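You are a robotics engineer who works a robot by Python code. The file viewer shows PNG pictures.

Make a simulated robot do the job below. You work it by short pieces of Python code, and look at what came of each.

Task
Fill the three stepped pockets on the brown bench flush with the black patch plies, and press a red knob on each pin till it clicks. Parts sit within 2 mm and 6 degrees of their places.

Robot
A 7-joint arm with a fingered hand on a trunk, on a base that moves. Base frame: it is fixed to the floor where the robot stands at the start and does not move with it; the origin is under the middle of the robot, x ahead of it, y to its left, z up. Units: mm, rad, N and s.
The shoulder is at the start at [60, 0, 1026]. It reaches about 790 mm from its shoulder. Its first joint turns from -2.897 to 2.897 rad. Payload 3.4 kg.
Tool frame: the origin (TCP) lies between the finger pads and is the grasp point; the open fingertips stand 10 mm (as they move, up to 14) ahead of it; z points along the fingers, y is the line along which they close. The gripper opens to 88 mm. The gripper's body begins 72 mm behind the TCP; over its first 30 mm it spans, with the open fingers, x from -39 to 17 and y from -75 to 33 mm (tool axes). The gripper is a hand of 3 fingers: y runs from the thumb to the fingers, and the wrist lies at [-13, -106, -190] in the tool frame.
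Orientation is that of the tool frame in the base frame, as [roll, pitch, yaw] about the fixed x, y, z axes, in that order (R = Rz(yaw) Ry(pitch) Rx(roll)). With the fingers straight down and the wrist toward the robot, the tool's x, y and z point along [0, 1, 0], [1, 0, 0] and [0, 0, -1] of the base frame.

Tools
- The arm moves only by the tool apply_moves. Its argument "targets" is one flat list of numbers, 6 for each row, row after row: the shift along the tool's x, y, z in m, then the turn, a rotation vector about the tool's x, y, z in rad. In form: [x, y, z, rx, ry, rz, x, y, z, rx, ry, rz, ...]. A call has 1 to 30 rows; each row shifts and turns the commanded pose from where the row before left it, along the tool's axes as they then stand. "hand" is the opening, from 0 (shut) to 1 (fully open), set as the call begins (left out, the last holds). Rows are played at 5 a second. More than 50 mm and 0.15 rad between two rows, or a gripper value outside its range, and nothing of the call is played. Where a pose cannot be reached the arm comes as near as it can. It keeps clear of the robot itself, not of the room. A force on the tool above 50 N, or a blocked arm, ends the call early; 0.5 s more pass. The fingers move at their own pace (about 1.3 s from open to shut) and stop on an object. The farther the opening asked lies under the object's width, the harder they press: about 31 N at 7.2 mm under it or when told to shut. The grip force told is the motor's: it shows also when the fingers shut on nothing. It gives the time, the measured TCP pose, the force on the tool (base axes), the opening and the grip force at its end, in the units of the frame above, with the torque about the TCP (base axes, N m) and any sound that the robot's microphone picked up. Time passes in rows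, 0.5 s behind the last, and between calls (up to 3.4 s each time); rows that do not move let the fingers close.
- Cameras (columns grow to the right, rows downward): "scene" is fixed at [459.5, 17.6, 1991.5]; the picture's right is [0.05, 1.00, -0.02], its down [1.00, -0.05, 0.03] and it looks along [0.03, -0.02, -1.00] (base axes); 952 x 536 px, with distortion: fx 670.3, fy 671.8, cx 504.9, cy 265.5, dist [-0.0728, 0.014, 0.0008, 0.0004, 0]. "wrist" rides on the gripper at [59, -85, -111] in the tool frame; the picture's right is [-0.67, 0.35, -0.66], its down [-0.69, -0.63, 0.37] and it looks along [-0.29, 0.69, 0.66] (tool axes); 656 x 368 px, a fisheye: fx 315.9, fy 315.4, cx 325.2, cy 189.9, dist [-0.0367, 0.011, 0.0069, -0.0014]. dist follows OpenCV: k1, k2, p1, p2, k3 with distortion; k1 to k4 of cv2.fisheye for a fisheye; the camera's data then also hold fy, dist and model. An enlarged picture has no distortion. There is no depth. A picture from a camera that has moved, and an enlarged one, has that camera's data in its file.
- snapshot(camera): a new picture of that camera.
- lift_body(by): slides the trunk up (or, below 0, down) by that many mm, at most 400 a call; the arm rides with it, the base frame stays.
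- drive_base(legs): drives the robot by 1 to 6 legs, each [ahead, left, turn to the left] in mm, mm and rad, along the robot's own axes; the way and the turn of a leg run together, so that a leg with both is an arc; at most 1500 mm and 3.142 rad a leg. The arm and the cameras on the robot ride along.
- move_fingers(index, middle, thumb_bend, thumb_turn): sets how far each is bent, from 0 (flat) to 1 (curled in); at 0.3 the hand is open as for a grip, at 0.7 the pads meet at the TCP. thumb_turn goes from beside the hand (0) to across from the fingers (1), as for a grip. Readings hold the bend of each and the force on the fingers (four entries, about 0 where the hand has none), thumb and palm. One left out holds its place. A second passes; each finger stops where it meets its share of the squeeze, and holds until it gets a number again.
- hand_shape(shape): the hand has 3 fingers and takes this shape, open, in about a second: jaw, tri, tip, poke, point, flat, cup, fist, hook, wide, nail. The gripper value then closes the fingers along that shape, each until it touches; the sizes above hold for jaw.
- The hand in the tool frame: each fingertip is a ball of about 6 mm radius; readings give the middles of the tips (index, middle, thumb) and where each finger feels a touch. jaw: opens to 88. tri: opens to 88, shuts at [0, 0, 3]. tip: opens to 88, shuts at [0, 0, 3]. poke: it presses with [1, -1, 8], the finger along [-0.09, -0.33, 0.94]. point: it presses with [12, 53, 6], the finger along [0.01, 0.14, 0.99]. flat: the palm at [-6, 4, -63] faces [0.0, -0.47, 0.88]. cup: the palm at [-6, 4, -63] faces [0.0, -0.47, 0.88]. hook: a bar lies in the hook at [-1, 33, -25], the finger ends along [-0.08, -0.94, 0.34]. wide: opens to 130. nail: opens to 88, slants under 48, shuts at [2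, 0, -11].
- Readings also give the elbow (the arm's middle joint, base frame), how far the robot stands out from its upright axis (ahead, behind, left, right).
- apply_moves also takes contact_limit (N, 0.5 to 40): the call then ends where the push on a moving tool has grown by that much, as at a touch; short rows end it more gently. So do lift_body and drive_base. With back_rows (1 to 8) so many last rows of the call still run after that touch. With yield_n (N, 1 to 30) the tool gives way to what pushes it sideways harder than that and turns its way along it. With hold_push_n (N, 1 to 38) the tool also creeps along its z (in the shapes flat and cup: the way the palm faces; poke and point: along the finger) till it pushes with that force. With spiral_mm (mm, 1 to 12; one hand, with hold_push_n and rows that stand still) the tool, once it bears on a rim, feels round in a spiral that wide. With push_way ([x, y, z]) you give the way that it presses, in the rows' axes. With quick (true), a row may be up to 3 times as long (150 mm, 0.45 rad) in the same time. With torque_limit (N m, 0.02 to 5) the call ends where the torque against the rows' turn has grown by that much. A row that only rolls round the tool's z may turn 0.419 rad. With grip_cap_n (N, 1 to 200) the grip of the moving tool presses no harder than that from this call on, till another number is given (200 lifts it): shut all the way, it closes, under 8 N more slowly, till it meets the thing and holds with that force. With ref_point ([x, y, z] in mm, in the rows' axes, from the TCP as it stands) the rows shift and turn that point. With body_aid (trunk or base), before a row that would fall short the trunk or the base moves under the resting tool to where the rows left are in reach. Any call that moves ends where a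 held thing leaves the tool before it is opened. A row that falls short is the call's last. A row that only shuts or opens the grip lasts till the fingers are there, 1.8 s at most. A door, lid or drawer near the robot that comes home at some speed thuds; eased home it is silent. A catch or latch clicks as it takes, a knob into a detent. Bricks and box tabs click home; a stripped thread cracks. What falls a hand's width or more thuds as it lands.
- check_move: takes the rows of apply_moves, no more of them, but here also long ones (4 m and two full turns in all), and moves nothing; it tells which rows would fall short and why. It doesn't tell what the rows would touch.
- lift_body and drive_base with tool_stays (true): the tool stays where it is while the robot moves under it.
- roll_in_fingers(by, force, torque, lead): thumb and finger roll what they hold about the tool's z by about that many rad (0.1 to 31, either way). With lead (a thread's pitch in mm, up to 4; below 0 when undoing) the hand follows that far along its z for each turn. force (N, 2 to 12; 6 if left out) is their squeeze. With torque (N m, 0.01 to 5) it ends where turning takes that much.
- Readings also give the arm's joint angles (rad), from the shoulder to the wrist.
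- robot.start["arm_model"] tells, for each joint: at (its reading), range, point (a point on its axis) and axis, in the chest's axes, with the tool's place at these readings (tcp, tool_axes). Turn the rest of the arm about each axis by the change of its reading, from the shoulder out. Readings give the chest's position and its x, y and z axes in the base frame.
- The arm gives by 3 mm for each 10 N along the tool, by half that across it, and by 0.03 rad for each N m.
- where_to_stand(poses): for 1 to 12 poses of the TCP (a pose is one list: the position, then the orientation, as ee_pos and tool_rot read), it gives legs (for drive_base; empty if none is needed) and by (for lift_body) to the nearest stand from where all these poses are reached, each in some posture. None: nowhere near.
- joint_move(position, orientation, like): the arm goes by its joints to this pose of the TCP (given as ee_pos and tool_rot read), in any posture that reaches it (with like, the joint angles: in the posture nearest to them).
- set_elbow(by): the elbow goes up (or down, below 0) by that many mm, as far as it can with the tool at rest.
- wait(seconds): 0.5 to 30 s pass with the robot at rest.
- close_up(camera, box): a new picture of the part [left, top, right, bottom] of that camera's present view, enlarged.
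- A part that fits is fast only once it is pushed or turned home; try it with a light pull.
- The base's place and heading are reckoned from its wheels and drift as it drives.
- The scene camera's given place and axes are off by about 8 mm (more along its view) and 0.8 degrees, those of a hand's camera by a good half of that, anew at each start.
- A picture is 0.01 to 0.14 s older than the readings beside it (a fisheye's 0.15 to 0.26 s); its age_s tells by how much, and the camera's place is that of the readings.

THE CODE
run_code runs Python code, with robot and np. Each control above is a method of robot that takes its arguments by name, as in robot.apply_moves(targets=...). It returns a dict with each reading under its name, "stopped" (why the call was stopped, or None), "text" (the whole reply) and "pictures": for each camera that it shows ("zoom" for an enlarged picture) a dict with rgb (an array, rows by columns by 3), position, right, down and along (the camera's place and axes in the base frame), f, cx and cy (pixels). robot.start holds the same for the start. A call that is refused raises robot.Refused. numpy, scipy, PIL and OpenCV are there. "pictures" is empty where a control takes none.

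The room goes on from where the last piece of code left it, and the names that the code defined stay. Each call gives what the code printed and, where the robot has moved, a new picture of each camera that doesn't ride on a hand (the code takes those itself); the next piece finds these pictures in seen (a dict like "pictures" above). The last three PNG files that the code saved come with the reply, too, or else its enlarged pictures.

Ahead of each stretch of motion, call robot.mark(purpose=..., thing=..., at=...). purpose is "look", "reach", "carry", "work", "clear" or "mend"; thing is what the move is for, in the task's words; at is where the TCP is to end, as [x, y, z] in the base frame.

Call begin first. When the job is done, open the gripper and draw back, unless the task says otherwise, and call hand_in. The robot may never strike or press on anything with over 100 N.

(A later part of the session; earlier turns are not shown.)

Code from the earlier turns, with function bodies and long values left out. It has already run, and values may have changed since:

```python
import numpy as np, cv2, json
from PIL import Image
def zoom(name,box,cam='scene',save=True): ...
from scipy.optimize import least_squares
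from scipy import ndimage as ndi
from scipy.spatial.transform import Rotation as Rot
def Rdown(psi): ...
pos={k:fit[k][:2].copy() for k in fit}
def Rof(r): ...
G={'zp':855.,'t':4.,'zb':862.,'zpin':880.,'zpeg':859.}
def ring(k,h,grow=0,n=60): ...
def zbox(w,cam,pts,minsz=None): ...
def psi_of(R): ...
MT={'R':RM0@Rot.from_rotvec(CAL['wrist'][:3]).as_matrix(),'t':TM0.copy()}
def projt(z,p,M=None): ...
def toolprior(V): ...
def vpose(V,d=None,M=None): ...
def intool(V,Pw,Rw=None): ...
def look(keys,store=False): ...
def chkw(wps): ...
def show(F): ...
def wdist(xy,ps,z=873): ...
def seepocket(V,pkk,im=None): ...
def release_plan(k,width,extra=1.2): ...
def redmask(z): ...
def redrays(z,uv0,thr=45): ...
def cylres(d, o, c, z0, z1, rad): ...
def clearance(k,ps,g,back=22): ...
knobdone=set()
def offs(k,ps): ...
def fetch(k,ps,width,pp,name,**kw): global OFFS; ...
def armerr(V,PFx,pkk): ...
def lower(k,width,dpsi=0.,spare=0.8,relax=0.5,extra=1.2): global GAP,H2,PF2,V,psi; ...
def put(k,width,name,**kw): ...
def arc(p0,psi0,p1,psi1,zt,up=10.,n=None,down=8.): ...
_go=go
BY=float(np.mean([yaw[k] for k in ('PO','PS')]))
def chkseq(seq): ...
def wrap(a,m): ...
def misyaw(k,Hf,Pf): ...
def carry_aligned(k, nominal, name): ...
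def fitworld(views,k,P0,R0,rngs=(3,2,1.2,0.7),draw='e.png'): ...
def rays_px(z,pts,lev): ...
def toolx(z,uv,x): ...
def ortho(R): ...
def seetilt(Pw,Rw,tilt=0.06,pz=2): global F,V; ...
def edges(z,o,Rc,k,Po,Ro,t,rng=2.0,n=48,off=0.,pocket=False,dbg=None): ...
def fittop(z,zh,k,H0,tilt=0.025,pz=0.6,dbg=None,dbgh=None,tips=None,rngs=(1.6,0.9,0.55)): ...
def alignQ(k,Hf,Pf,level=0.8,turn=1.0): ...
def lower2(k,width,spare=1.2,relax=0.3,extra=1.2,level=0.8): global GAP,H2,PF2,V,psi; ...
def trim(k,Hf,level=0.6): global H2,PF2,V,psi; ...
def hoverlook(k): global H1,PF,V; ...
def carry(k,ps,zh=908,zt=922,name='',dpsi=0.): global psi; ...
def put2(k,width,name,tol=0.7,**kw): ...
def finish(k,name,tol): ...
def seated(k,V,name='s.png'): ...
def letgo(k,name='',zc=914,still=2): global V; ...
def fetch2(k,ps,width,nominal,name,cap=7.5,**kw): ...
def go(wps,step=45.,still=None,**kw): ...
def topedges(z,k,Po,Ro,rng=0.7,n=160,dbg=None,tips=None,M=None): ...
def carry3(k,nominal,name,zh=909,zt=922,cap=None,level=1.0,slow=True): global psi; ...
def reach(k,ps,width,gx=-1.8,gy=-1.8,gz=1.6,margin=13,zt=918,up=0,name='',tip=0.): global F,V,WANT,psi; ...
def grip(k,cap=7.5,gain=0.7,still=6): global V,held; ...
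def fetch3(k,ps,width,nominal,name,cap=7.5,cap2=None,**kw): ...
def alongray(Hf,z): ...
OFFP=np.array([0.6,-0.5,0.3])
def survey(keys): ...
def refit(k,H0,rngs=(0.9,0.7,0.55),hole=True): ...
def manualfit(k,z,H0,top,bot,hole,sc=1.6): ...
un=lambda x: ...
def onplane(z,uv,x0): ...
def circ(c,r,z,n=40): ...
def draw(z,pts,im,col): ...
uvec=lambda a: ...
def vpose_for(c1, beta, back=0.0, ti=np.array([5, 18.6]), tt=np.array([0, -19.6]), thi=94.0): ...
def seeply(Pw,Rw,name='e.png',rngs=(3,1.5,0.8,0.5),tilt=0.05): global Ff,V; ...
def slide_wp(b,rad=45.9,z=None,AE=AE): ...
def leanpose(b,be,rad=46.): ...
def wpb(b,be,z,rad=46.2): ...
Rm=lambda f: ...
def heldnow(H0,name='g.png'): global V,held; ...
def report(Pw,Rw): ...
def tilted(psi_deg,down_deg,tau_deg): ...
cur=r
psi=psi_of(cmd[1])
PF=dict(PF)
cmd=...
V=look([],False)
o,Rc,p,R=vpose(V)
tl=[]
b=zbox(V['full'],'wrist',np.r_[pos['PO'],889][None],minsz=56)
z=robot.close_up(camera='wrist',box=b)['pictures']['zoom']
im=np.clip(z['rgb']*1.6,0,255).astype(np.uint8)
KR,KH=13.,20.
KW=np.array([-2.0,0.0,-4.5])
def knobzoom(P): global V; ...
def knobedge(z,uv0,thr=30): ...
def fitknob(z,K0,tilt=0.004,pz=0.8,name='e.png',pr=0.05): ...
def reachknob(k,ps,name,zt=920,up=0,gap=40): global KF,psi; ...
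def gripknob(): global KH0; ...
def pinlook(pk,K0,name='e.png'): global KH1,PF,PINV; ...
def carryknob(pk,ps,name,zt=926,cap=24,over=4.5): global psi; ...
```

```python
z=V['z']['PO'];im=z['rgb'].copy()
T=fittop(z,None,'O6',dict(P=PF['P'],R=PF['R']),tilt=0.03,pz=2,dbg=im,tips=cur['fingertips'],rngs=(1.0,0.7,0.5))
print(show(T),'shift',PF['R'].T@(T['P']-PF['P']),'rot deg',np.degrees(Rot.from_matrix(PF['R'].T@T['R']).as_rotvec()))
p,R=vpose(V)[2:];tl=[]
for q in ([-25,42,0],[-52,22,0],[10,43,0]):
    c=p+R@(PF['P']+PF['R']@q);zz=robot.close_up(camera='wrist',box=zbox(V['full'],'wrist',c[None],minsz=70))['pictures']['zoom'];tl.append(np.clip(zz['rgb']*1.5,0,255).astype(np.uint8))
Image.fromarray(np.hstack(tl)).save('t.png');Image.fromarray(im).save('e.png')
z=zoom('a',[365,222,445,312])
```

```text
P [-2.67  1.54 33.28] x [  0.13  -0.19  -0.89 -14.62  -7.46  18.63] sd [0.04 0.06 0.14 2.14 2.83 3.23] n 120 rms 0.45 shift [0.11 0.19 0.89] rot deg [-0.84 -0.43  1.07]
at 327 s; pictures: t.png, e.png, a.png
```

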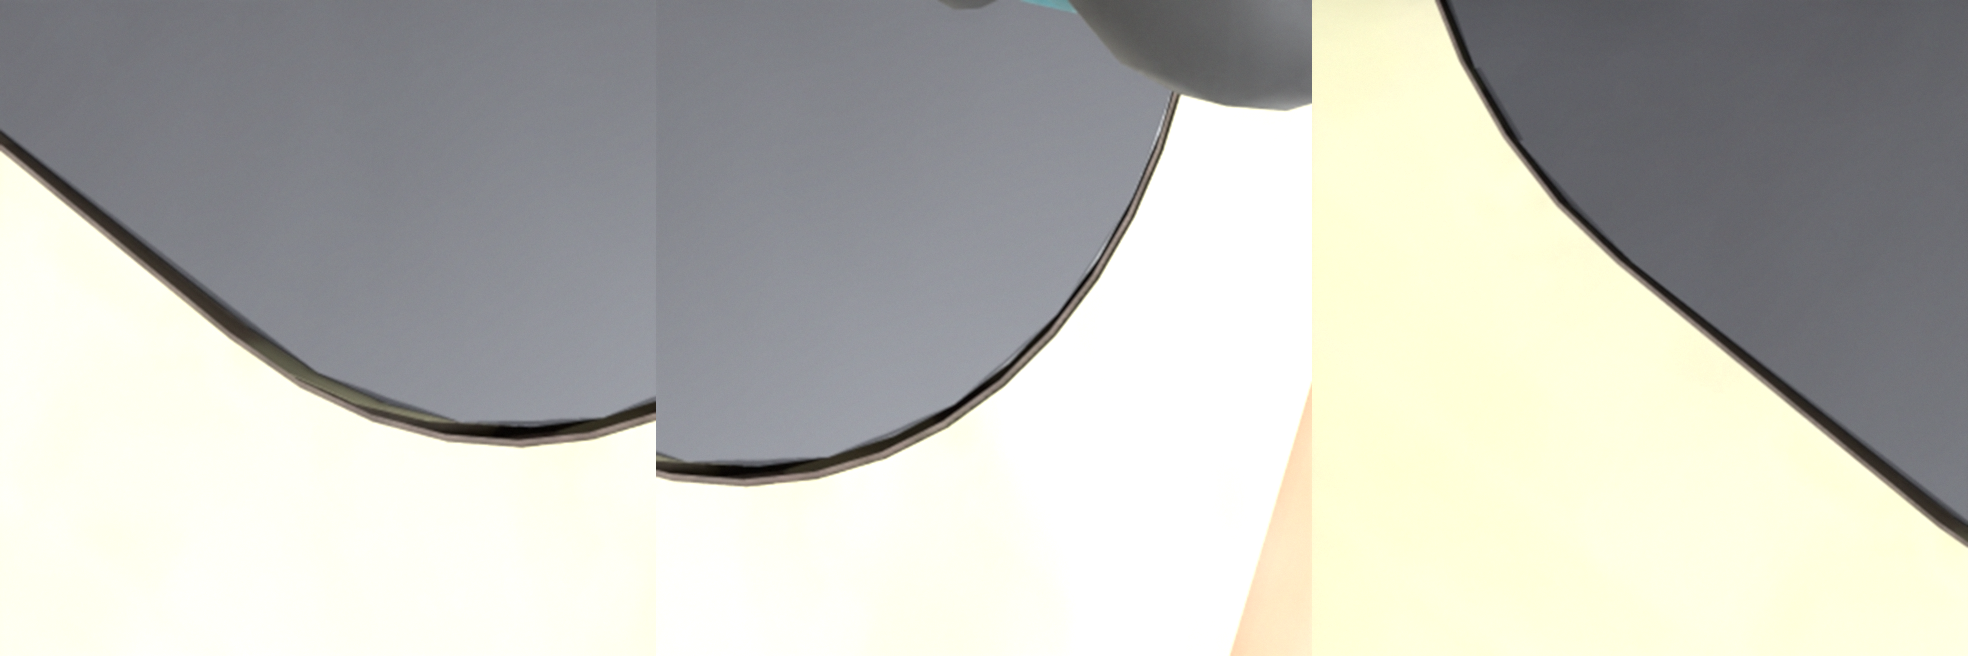

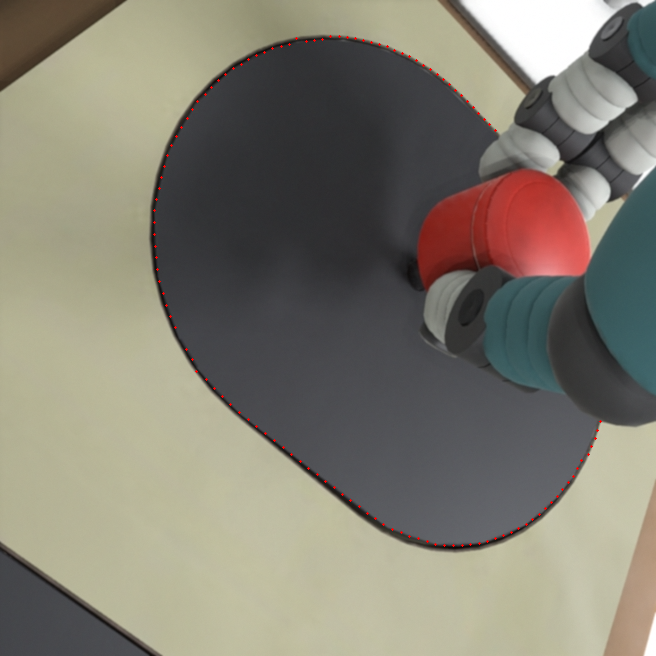

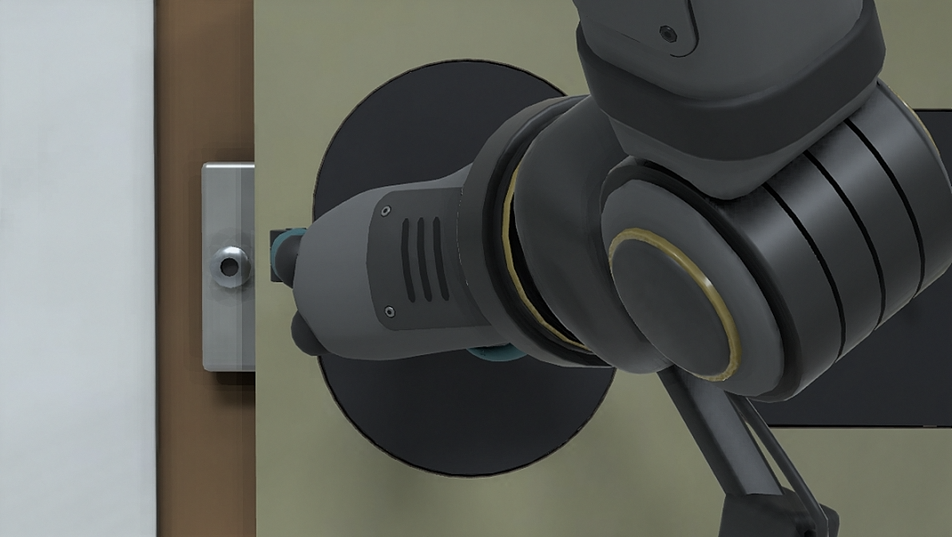

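```python
def lowerknob(pk,name,level=0.6,lim=6,stop_over=0.0):
    global psi,ZHOME
    R=vpose(V)[3];n=R@KH1['R'][:,2];Q=Rot.from_rotvec(level*np.cross(n,[0,0,1])).as_matrix()
    Rn=Q@cmd[1];m=R@KH1['M'];e0=armerr(V,PF,pk)
    d=np.r_[(PINV+m-Q@m+0.2*(e0-OFFP))[:2],0]
    h=(KH1['M']-PF['P'])@PF['R'][:,2];ZHOME=cmd[0][2]-h+0.5*e0[2]*0
    a=cmd[0]+d+[0,0,-0.8];b=np.r_[a[:2],ZHOME+stop_over]
    robot.mark(purpose='work',thing=name,at=[float(x) for x in b])
    r=go([(*a,Rn),(*b,Rn,3.7)],contact_limit=lim,still=0);psi=psi_of(Rn)
    if r['stopped']: cmd[0]=np.array(r['ee_pos']);cmd[1]=Rof(r)
    print(r['text']);return r
r=lowerknob('PO','red knob on the oval pocket pin')
pinlook('PO',KH1)
```

```text
t 329.0 pos [476.9, -176.8, 899.1] rot [-3.13, 0.014, 0.0] F [0.5, -3.2, 1.2] gap 16.3 gf 23.8 tips [[3.1, 15.2, 2.8], [-9.6, 15.2, 3.8], [-1.1, -15.5, 2.1]] q [-1.23, -0.23, -1.405, 2.395, -1.086, 1.019, 2.103] elbow [217.2, -75.7, 1280.4] chestz 1024 stop None | ['finger forces: [19.5, 13.6, 0.0, 0.1, 22.6, 0.0]', 'touch: [[2.1, 12.4, 3.2], [-8.0, 11.9, 4.2], [0.6, -11.8, 2.1]]', "joints allow a turn about the tool's z of: [1.571, -0.524]"]
   err [-0.55  0.04  1.1 ] mrad [-1.51  1.31  1.39]
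time: 329.0
ee_pos: [476.9, -176.8, 899.1]
tool_rot: [-3.13, 0.014, 0.0]
force: [0.5, -3.2, 1.2]
moment: [-0.04, 0.01, 0.02]
finger_gap: 16.3
gripper_force: 23.8
shape: wide
bend: [0.62, 0.62, 0.62, 1.0]
finger forces: [19.5, 13.6, 0.0, 0.1, 22.6, 0.0]
fingertips: [[3.1, 15.2, 2.8], [-9.6, 15.2, 3.8], [-1.1, -15.5, 2.1]]
touch: [[2.1, 12.4, 3.2], [-8.0, 11.9, 4.2], [0.6, -11.8, 2.1]]
joint angles: [-1.23, -0.23, -1.405, 2.395, -1.086, 1.019, 2.103]
elbow: [217.2, -75.7, 1280.4]
joints allow a turn about the tool's z of: [1.571, -0.524]
trunk travel left (down, up): [-497.0, 93.0]
robot x, y, heading: [145.5, -15.6, 0.002]
stands out: [410.0, 269.0, 249.0, 249.0]
chest position: [144.7, -12.5, 1023.7]
chest axes: [[1.0, 0.0001, 0.0004], [-0.0001, 1.0, 0.0001], [-0.0004, -0.0001, 1.0]]
knob top [-3.78  0.88 -5.2 ] mouth [-3.29  1.5  14.78] x [-0.38  0.32 -0.18 -1.31 -9.39  0.02] sd [ 0.18  0.21  0.25 14.33  3.81  0.04] n 88 of 144 rms 0.04
pocket P [-2.42  0.55 16.32] x [-0.49  0.86 -0.41 -1.15  0.83 -0.08] sd [0.02 0.03 0.06 0.87 0.96 1.73] n 89 rms 0.27
pin tip - mouth (base) [ 0.86  0.98 14.72] knob tilt (deg, base xy) [-1.19 -0.61] mouth over block 1.5 arm err [-0.12  0.46 -0.46]
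at 329 s; pictures: scene, e.png, p.png
```

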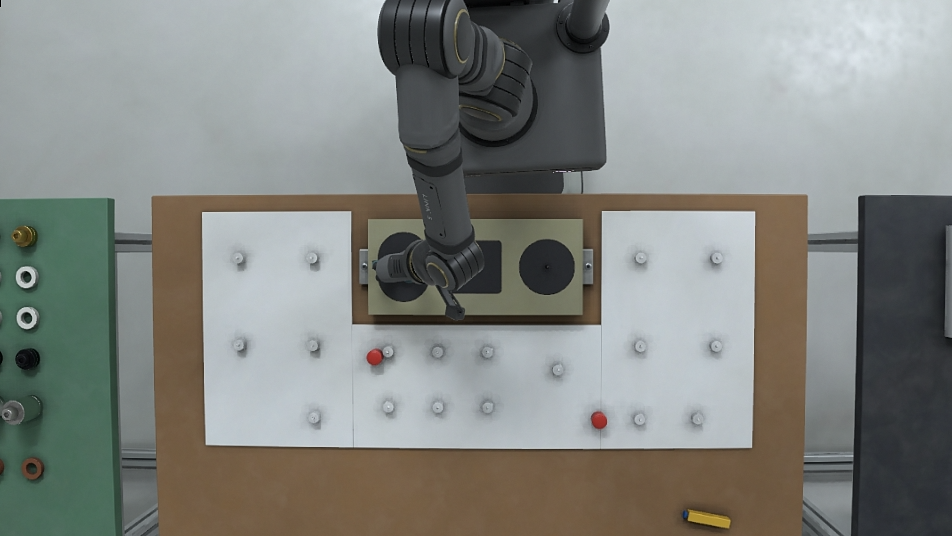

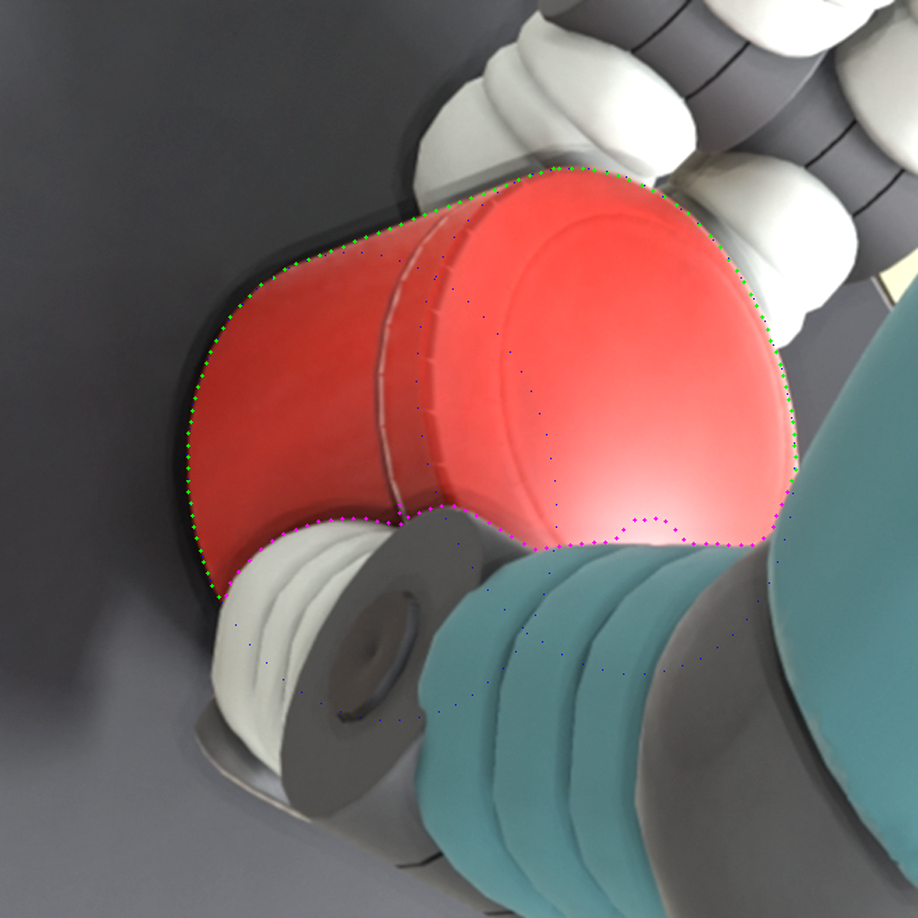

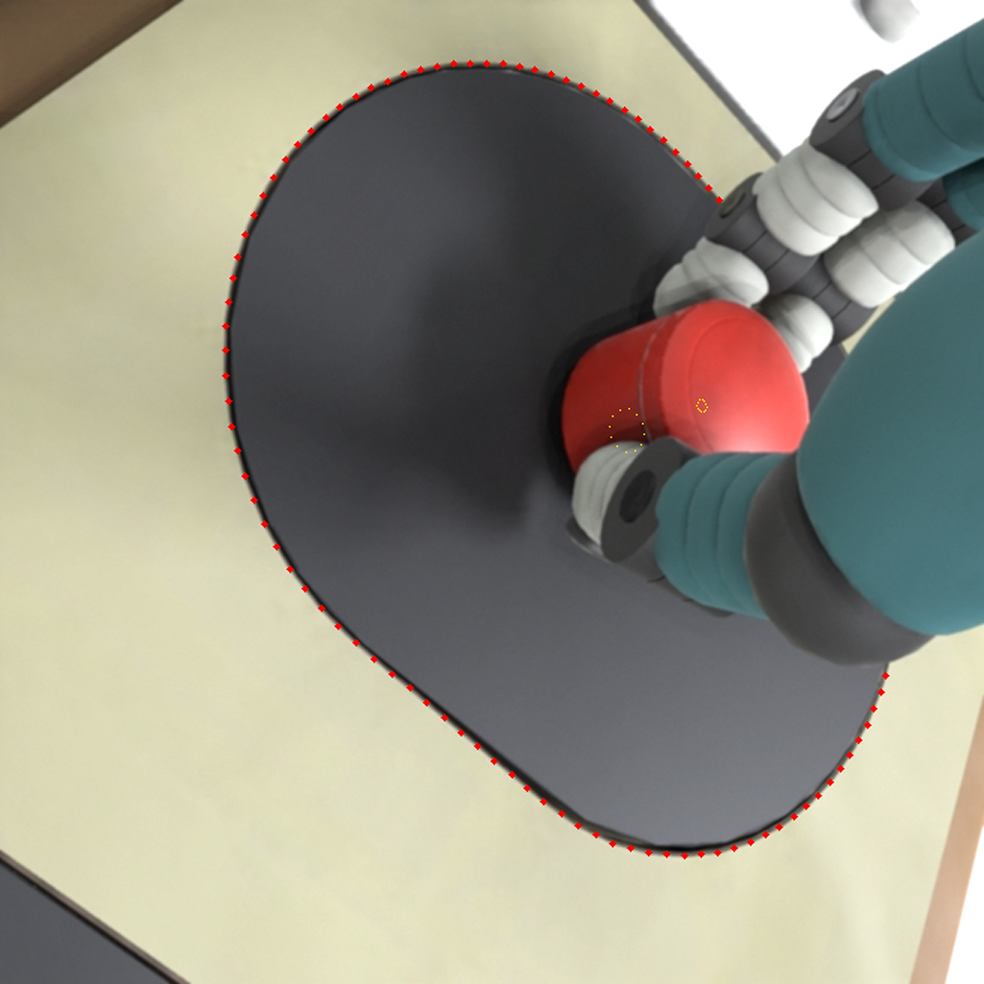

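```python
p0=cmd[0].copy()
r=go([(*(p0+[0,-0.4,-7.5]),cmd[1],1.5)],contact_limit=18,still=0)
if r['stopped']: cmd=[np.array(r['ee_pos']),Rof(r)]
print(r['text'])
```

```text
t 331.0 pos [477.0, -177.3, 894.4] rot [-3.131, 0.01, -0.002] F [0.9, -2.5, 14.9] gap 17.5 gf 24.4 tips [[1.9, 14.4, 2.2], [-9.2, 14.1, 3.2], [-0.6, -15.4, 1.9]] q [-1.286, -0.215, -1.47, 2.393, -1.084, 0.997, 2.11] elbow [225.9, -70.9, 1281.8] chestz 1024 stop None | ['finger forces: [18.1, 14.8, 0.0, 0.1, 25.5, 0.1]', 'touch: [[1.9, 11.9, 2.2], [-7.8, 12.8, 2.9], [-1.5, -11.9, 2.3]]', "joints allow a turn about the tool's z of: [1.571, -0.524]", 'heard: snap']
   err [-0.45 -0.06  3.9 ] mrad [-2.52 -2.69 -0.6 ]
time: 331.0
ee_pos: [477.0, -177.3, 894.4]
tool_rot: [-3.131, 0.01, -0.002]
force: [0.9, -2.5, 14.9]
moment: [-0.08, 0.04, -0.03]
finger_gap: 17.5
gripper_force: 24.4
shape: wide
bend: [0.63, 0.62, 0.61, 1.0]
finger forces: [18.1, 14.8, 0.0, 0.1, 25.5, 0.1]
fingertips: [[1.9, 14.4, 2.2], [-9.2, 14.1, 3.2], [-0.6, -15.4, 1.9]]
touch: [[1.9, 11.9, 2.2], [-7.8, 12.8, 2.9], [-1.5, -11.9, 2.3]]
joint angles: [-1.286, -0.215, -1.47, 2.393, -1.084, 0.997, 2.11]
elbow: [225.9, -70.9, 1281.8]
joints allow a turn about the tool's z of: [1.571, -0.524]
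trunk travel left (down, up): [-497.0, 93.0]
robot x, y, heading: [145.5, -15.5, 0.002]
stands out: [411.0, 269.0, 249.0, 249.0]
chest position: [144.8, -11.3, 1024.0]
chest axes: [[1.0, 0.0001, 0.0012], [-0.0001, 1.0, -0.0003], [-0.0012, 0.0003, 1.0]]
heard: snap
at 331 s; pictures: scene
```

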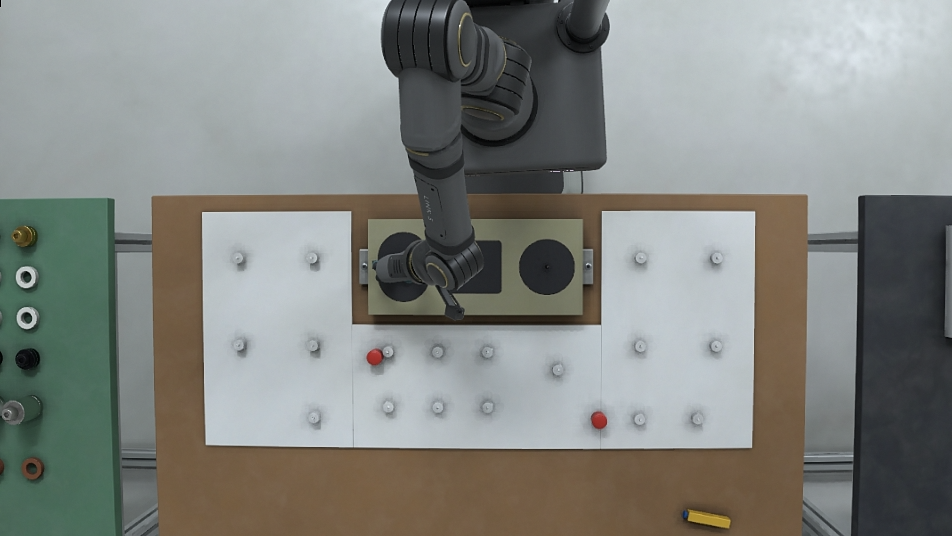

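```python
p0=cmd[0].copy()
r=go([(*(p0+[0,-0.3,4]),cmd[1]),(*(p0+[0,-0.3,6]),cmd[1]),(*(p0+[0,-0.3,7.2]),cmd[1])],still=2)
pinlook('PO',KH1)
```

```text
t 332.5 pos [477.5, -176.3, 896.0] rot [-3.126, 0.012, 0.0] F [4.2, -1.8, -3.0] gap 15.3 gf 23.8 tips [[1.9, 15.0, 3.0], [-9.8, 15.1, 3.9], [-0.2, -15.7, 3.0]] q [-1.237, -0.234, -1.417, 2.395, -1.087, 1.012, 2.103] elbow [218.6, -75.1, 1277.5] chestz 1025 stop None | ['mean force: [2.99, -2.03, -4.59]', 'finger forces: [16.5, 11.5, 0.1, 0.0, 22.4, 0.0]', 'touch: [[2.0, 11.3, 2.6], [-7.2, 12.6, 4.8], [-0.5, -11.2, 2.5]]', "joints allow a turn about the tool's z of: [1.571, -0.524]"]
   err [ 0.05  1.24 -1.7 ] mrad [ 2.49 -0.69  1.34]
knob top [-3.66  0.32 -4.9 ] mouth [-3.71  1.19 15.08] x [  0.12  -0.56   0.3  -27.04  12.69  -0.  ] sd [ 0.19  0.23  0.26 14.52  3.87  0.04] n 88 of 142 rms 0.04
pocket P [-3.   -0.06 14.08] x [ 0.21  0.16 -1.36 -0.78  0.88 -0.77] sd [0.02 0.03 0.05 0.84 0.94 1.69] n 91 rms 0.26
pin tip - mouth (base) [ 0.74  1.24 17.26] knob tilt (deg, base xy) [-1.56  0.78] mouth over block -1.0 arm err [ 0.39  0.49 -2.4 ]
at 333 s; pictures: scene, e.png, p.png
```

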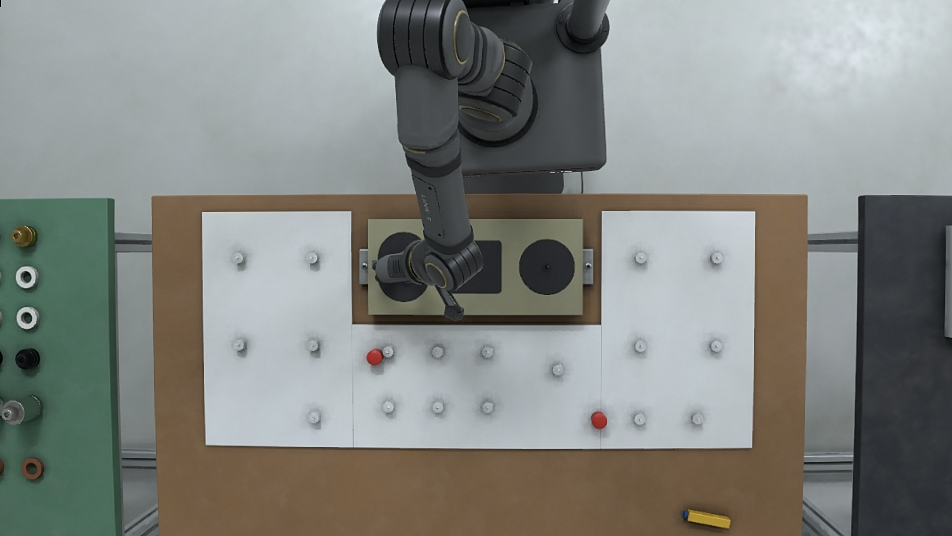

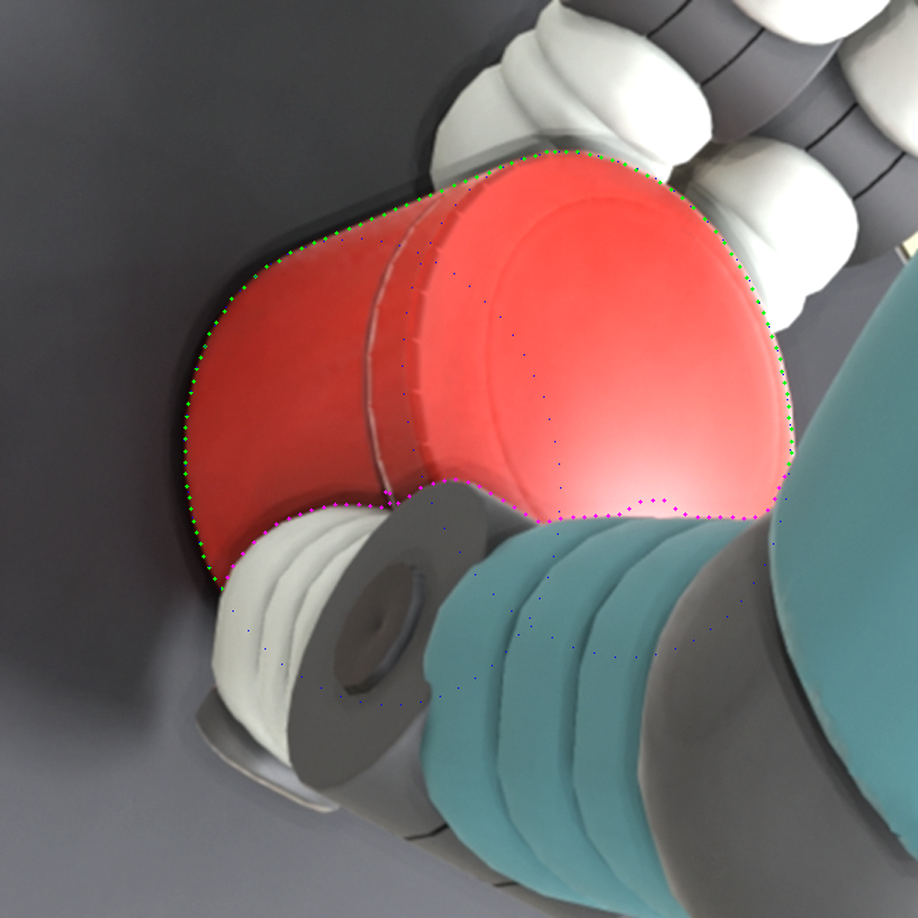

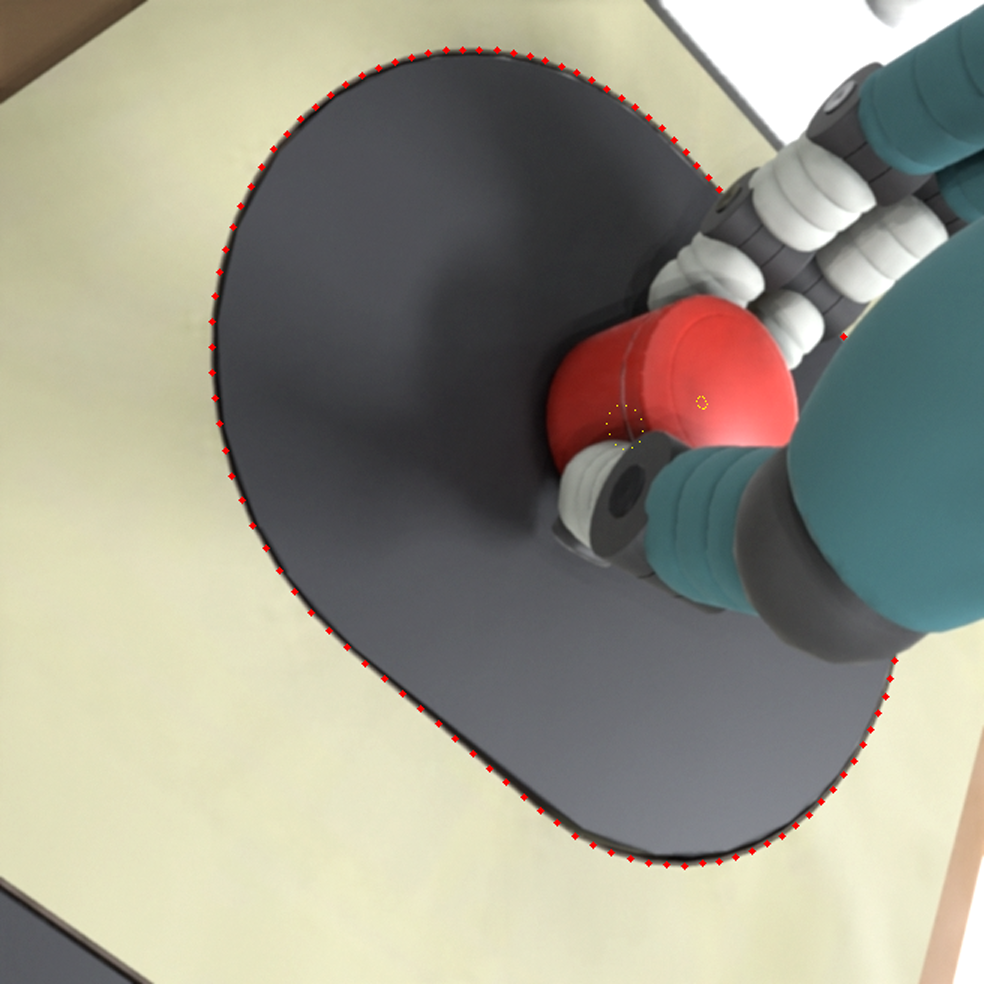

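```python
def releaseknob(name,zc=917):
    robot.mark(purpose='clear',thing=name,at=[float(cmd[0][0]),float(cmd[0][1]),float(zc)])
    r=_go([(*(cmd[0]+[0,0,-1]),cmd[1])],still=2,hand=40/130)
    assert not r['stopped']
    r=_go([(*(cmd[0]+[0,0,9]),cmd[1]),(*cmd[0][:2],zc,psi)],still=0)
    assert not r['stopped']
psi=psi_of(cmd[1])
releaseknob('red knob on the oval pocket pin');knobdone.add('K1')
reachknob('K2',-0.8,'red knob',zt=920)
```

```text
t 335.1 pos [478.5, -176.7, 896.4] rot [-3.126, 0.012, 0.0] F [0.5, -0.8, 0.3] gap 40.1 gf 0.2 tips [[5.4, 26.5, 3.3], [-9.3, 25.2, 2.8], [-0.3, -26.9, 1.4]] q [-1.241, -0.23, -1.424, 2.395, -1.086, 1.009, 2.103] elbow [218.6, -75.1, 1277.5] chestz 1024 stop None | ['mean force: [0.14, 0.16, 0.03]', 'finger forces: [0.0, 0.0, 0.0, 0.0, 0.0, 0.1]', "joints allow a turn about the tool's z of: [1.571, -0.524]"]
   err [ 1.05  0.84 -0.3 ] mrad [ 2.49 -0.69  1.34]
t 336.0 pos [475.7, -177.7, 917.3] rot [-3.137, -0.002, 0.002] F [0.3, 0.1, -1.3] gap 40.1 gf 0.0 tips [[5.4, 26.5, 3.3], [-9.3, 25.2, 2.8], [-0.3, -26.9, 1.4]] q [-1.089, -0.328, -1.236, 2.388, -1.119, 1.119, 2.091] elbow [200.4, -93.9, 1275.6] chestz 1024 stop None | ['finger forces: [0.0, 0.0, 0.1, 0.1, 0.0, 0.1]', "joints allow a turn about the tool's z of: [1.571, -0.524]"]
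   err [-1.75 -0.16  0.3 ] mrad [ 4.59 -2.    3.37]
t 338.9 pos [626.5, -238.0, 868.3] rot [3.139, -0.002, -0.796] F [-0.3, 0.2, 0.0] gap 40.1 gf 0.0 tips [[5.4, 26.5, 3.3], [-9.3, 25.2, 2.8], [-0.3, -26.9, 1.4]] q [-2.368, -1.026, -2.274, 1.213, -1.166, 1.742, 2.491] elbow [391.0, -158.8, 1140.9] chestz 1024 stop None | ['mean force: [0.24, -0.11, -0.15]', 'finger forces: [0.1, 0.0, 0.0, 0.0, 0.1, 0.0]', "joints allow a turn about the tool's z of: [0.698, -4.189]"]
   err [-0.21  0.88 -1.45] mrad [-3.24  0.46  4.  ]
knob top [-1.24  0.35 -4.13] mouth [-1.25  0.3  15.87] x [-0.4   0.5   0.82 -1.5  -0.6  -0.03] sd [0.2  0.27 0.37 2.24 3.69 0.05] n 139 of 141 rms 0.06
pose [-0.84 -0.15 -4.95] to correct [0.76 0.35 0.37]
at 339 s; pictures: scene, e.png
```

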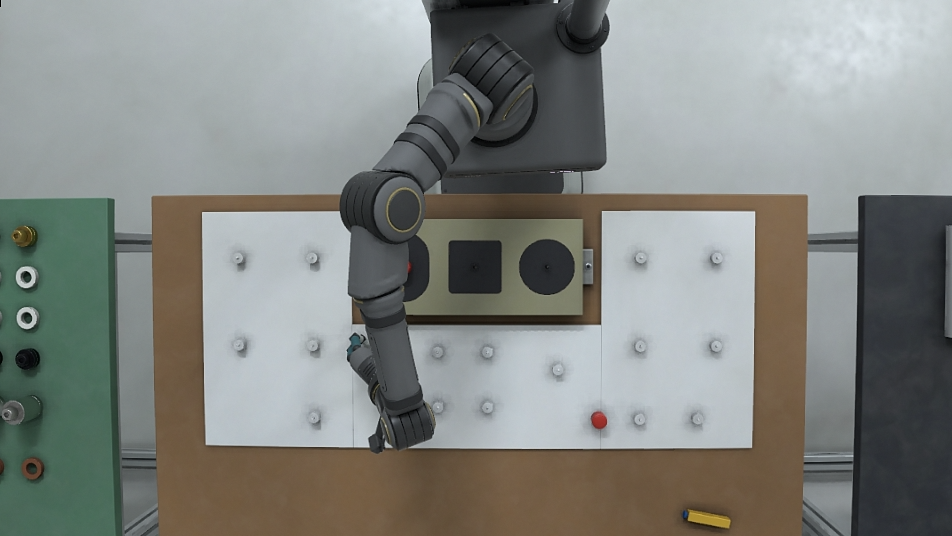

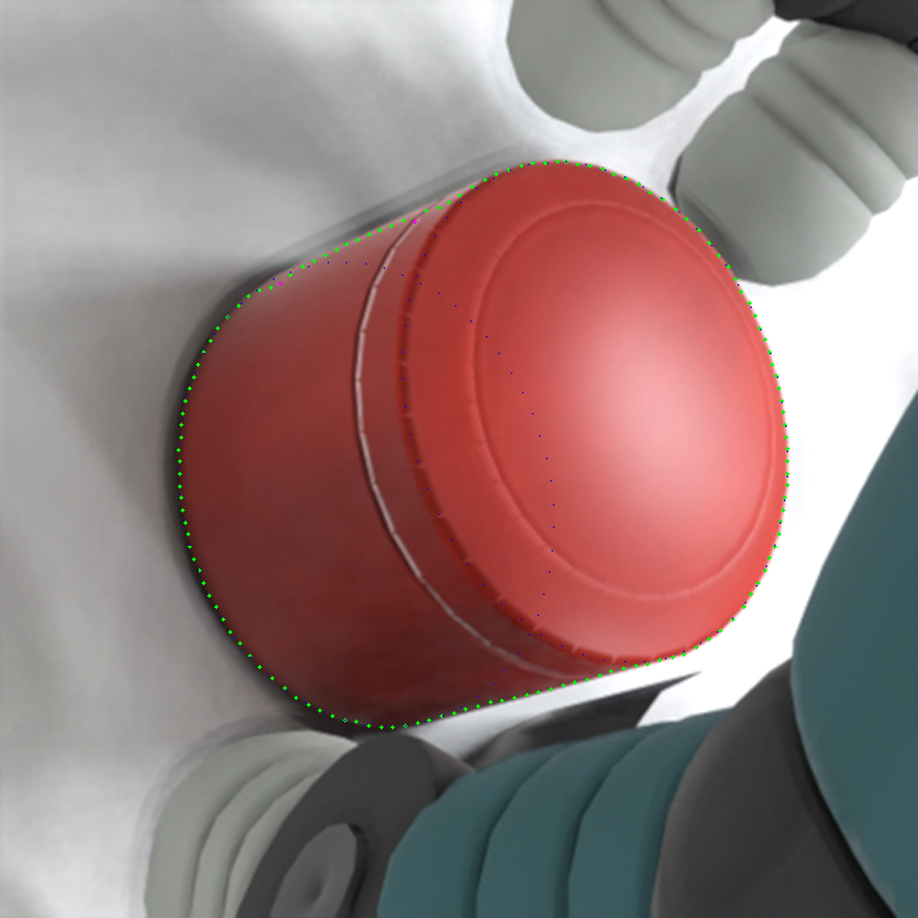

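```python
def carryknob(pk,ps,name,zt=926,cap=24,over=4.5,up=22):
    global psi
    tgt=np.r_[pos[pk],G['zpin']+over]-Rdown(ps)@KH0['M']-np.r_[OFFP[:2],0]*0.5
    w=arc(cmd[0],psi,tgt,ps,zt,up=up,down=4)
    wps=[(*(cmd[0]+[0,0,8]),psi)]+[(*x[:3],x[3],49.5) for x in w]
    c=chkw(wps);assert c.startswith('every row'),c
    robot.mark(purpose='carry',thing=name,at=[float(tgt[0]),float(tgt[1]),897.])
    r=go(wps,still=4,grip_cap_n=cap);psi=ps
    if r['stopped']: raise RuntimeError(r['stopped'])
    pinlook(pk,KH0)
gripknob()
assert np.abs(KH0['P']-KW).max()<3
carryknob('PS',-0.2,'red knob')
```

```text
t 341.3 pos [626.5, -238.1, 868.4] rot [3.139, -0.002, -0.796] F [-0.3, 0.6, -0.1] gap 18.9 gf 7.7 tips [[5.5, 14.1, 4.0], [-9.8, 14.4, 3.8], [-0.7, -18.4, 2.2]] q [-2.368, -1.026, -2.274, 1.213, -1.166, 1.742, 2.491] elbow [391.0, -158.8, 1140.9] chestz 1024 stop None | ['mean force: [-0.15, 0.03, 0.08]', 'finger forces: [4.8, 3.3, 0.0, 0.1, 7.3, 0.0]', 'touch: [[4.4, 11.4, 2.7], [-6.9, 10.3, 4.2], [-0.3, -13.8, 2.6]]', "joints allow a turn about the tool's z of: [0.698, -4.189]"]
   err [-0.21  0.78 -1.35] mrad [-3.24  0.46  4.  ]
knob top [-1.37 -0.61 -3.91] mouth [-1.38 -0.83 16.09] x [-0.13 -0.96  0.22  6.12 -6.02 -0.01] sd [ 0.16  0.2   0.27  4.32 10.53  0.04] n 94 of 144 rms 0.07
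t 344.2 pos [481.8, -55.9, 917.3] rot [-3.14, 0.002, -0.203] F [-0.2, -0.3, 0.4] gap 16.4 gf 24.1 tips [[1.9, 13.7, 2.6], [-9.0, 13.8, 3.0], [0.2, -16.1, 2.8]] q [-1.82, -0.284, -1.525, 2.285, -0.834, 1.393, 2.505] elbow [256.3, -73.2, 1276.5] chestz 1024 stop None | ['mean force: [0.18, 0.13, -0.19]', 'finger forces: [15.9, 11.4, 0.0, 0.1, 23.9, 0.0]', 'touch: [[2.3, 11.7, 2.8], [-8.8, 10.9, 3.4], [-0.4, -13.4, 2.1]]', "joints allow a turn about the tool's z of: [0.873, -0.698]"]
   err [-0.05  1.69 -0.79] mrad [ 1.96  1.64 -3.  ]
knob top [-2.08 -0.06 -3.86] mouth [-2.14 -0.13 16.14] x [-0.72  0.55  0.05 -3.91  7.03  0.04] sd [ 0.17  0.21  0.26  4.53 12.73  0.04] n 96 of 146 rms 0.05
pocket P [ 0.62  1.05 35.  ] x [ 1.21  0.5  -1.01 -0.76 -0.09 -0.23] sd [0.02 0.03 0.06 0.9  0.98 0.55] n 96 rms 0.15
pin tip - mouth (base) [ 2.44 -1.67 -2.61] knob tilt (deg, base xy) [0.31 0.2 ] mouth over block 18.9 arm err [-1.24  1.94 -1.84]
at 344 s; pictures: scene, g.png, e.png, p.png
```

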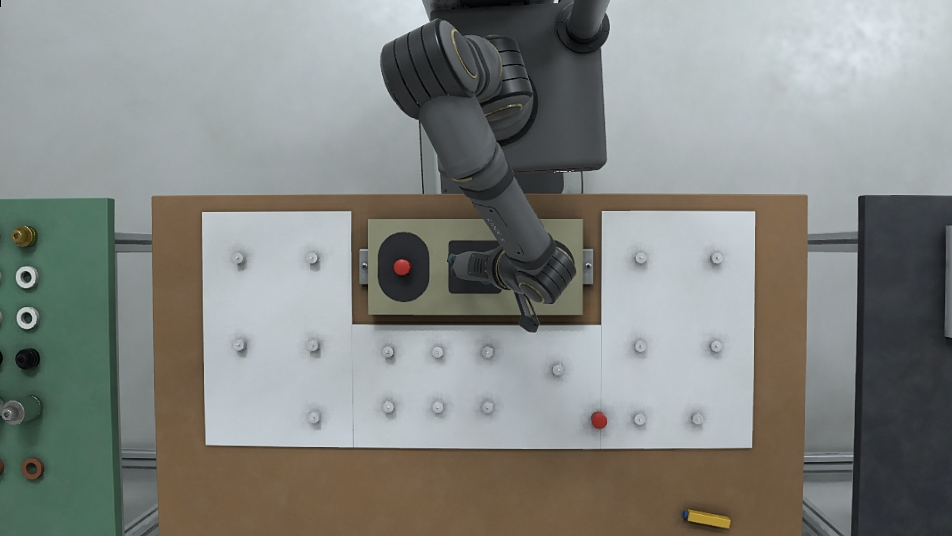

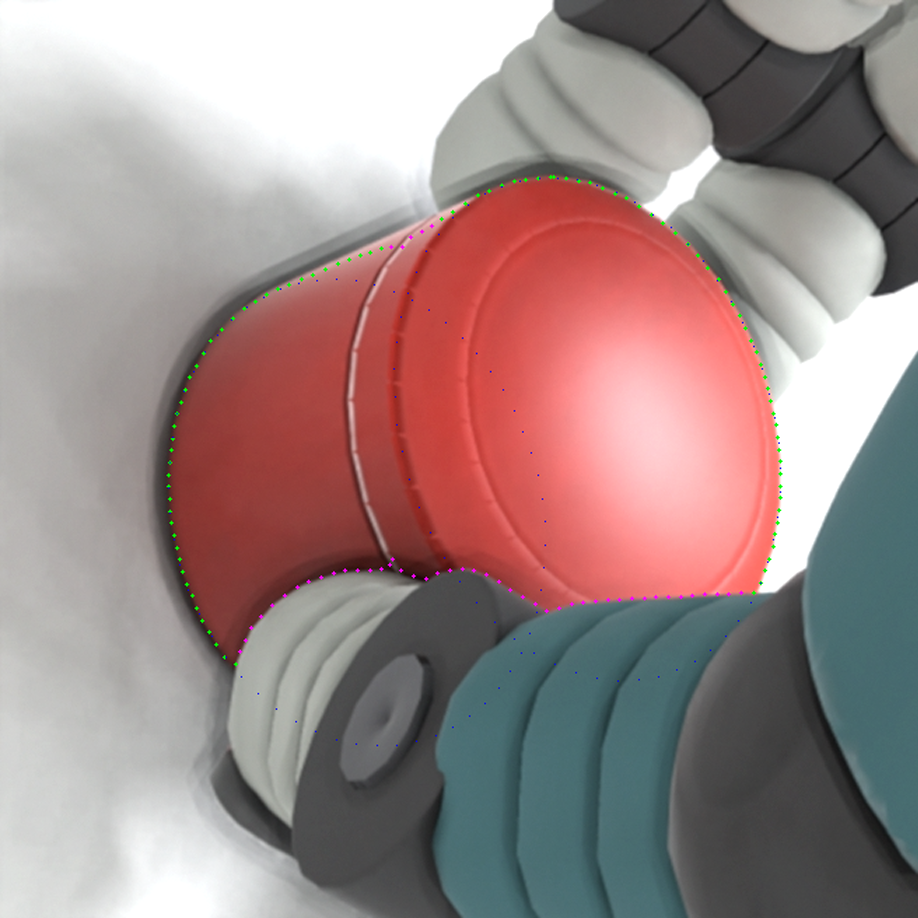

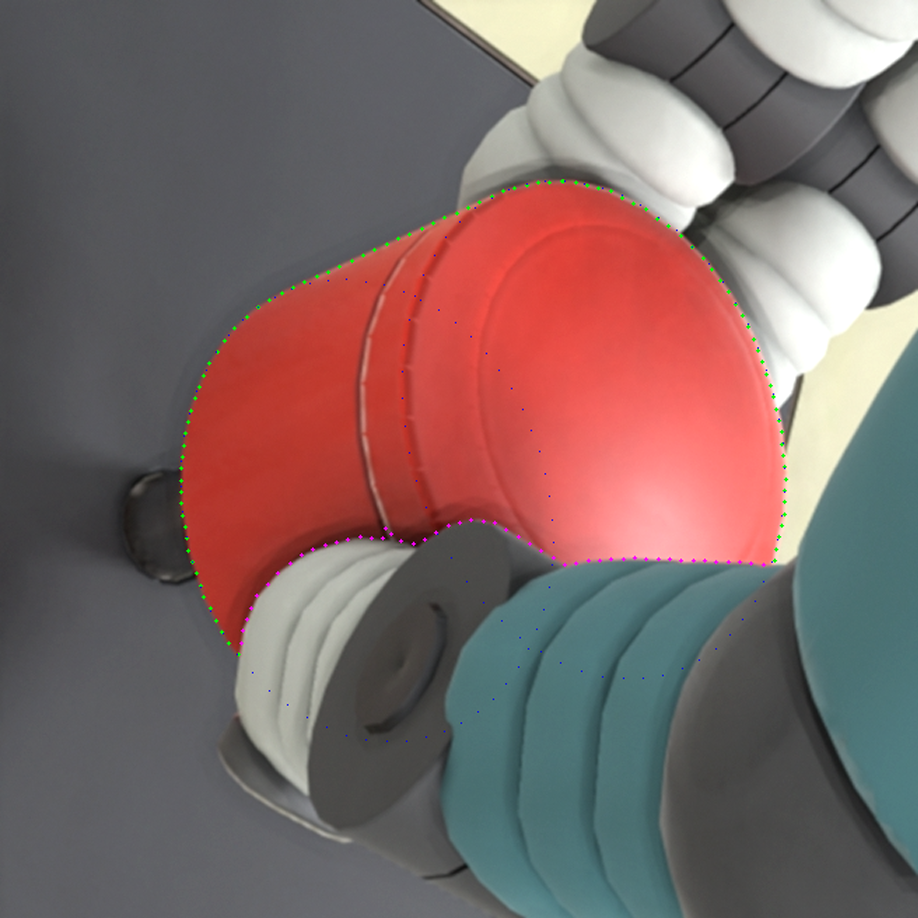

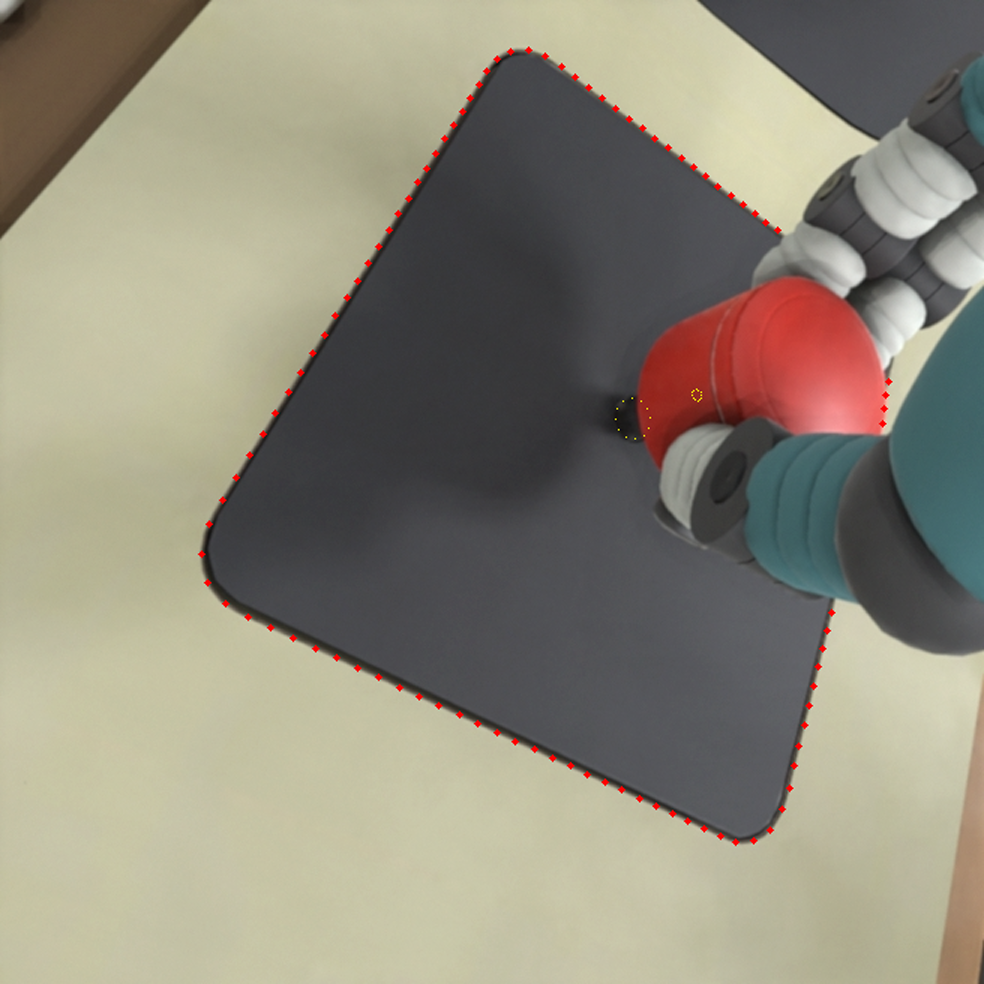

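```python
PINV=PINV-np.array([0.5,0.6,0])
r=lowerknob('PS','red knob on the square pocket pin',level=0.0)
assert not r['stopped'] and r['force'][2]<5
def pressknob():
    global cmd
    p0=cmd[0].copy();f=np.array(cur['force']);sh=np.clip(f[:2]*0.15,-0.7,0.7)
    r=go([(*(p0+[*sh,-7.5]),cmd[1],1.5)],contact_limit=18,still=0)
    if r['stopped']: cmd=[np.array(r['ee_pos']),Rof(r)]
    return r
r=pressknob()
```

```text
t 346.0 pos [482.6, -58.2, 899.8] rot [-3.14, 0.002, -0.203] F [0.7, -1.0, 0.2] gap 16.5 gf 23.9 tips [[1.9, 13.7, 2.6], [-9.1, 13.6, 3.4], [-1.1, -15.4, 2.2]] q [-1.97, -0.312, -1.688, 2.299, -0.876, 1.356, 2.552] elbow [271.3, -73.2, 1270.4] chestz 1024 stop None | ['finger forces: [15.8, 11.9, 0.1, 0.0, 23.6, 0.0]', 'touch: [[1.9, 12.2, 3.4], [-8.4, 11.3, 2.7], [-1.2, -12.5, 1.2]]', "joints allow a turn about the tool's z of: [0.873, -0.524]"]
   err [-0.83  1.18  0.57] mrad [ 1.96  1.64 -3.  ]
time: 346.0
ee_pos: [482.6, -58.2, 899.8]
tool_rot: [-3.14, 0.002, -0.203]
force: [0.7, -1.0, 0.2]
moment: [-0.02, 0.05, 0.01]
finger_gap: 16.5
gripper_force: 23.9
shape: wide
bend: [0.63, 0.63, 0.6, 1.0]
finger forces: [15.8, 11.9, 0.1, 0.0, 23.6, 0.0]
fingertips: [[1.9, 13.7, 2.6], [-9.1, 13.6, 3.4], [-1.1, -15.4, 2.2]]
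touch: [[1.9, 12.2, 3.4], [-8.4, 11.3, 2.7], [-1.2, -12.5, 1.2]]
joint angles: [-1.97, -0.312, -1.688, 2.299, -0.876, 1.356, 2.552]
elbow: [271.3, -73.2, 1270.4]
joints allow a turn about the tool's z of: [0.873, -0.524]
trunk travel left (down, up): [-498.0, 92.0]
robot x, y, heading: [145.5, -15.5, 0.002]
stands out: [435.0, 269.0, 249.0, 249.0]
chest position: [145.5, -12.4, 1024.0]
chest axes: [[1.0, 0.0001, 0.0004], [-0.0001, 1.0, -0.0004], [-0.0004, 0.0004, 1.0]]
t 347.5 pos [484.8, -56.9, 898.3] rot [3.137, -0.006, -0.196] F [7.8, -0.8, 12.4] gap 14.5 gf 23.9 tips [[6.5, 10.3, 2.9], [-10.3, 15.8, 3.9], [-4.0, -14.9, 1.9]] q [-2.005, -0.325, -1.717, 2.297, -0.895, 1.353, 2.567] elbow [273.4, -76.1, 1268.6] chestz 1024 stop None | ['finger forces: [23.2, 14.6, 0.1, 0.1, 21.9, 0.0]', 'touch: [[4.5, 8.8, 4.2], [-9.1, 12.6, 4.7], [-3.5, -12.5, 1.7]]', "joints allow a turn about the tool's z of: [0.873, -0.524]", 'heard: snap']
   err [1.27 2.63 6.57] mrad [-5.68 -4.98  3.99]
at 348 s; pictures: scene
```

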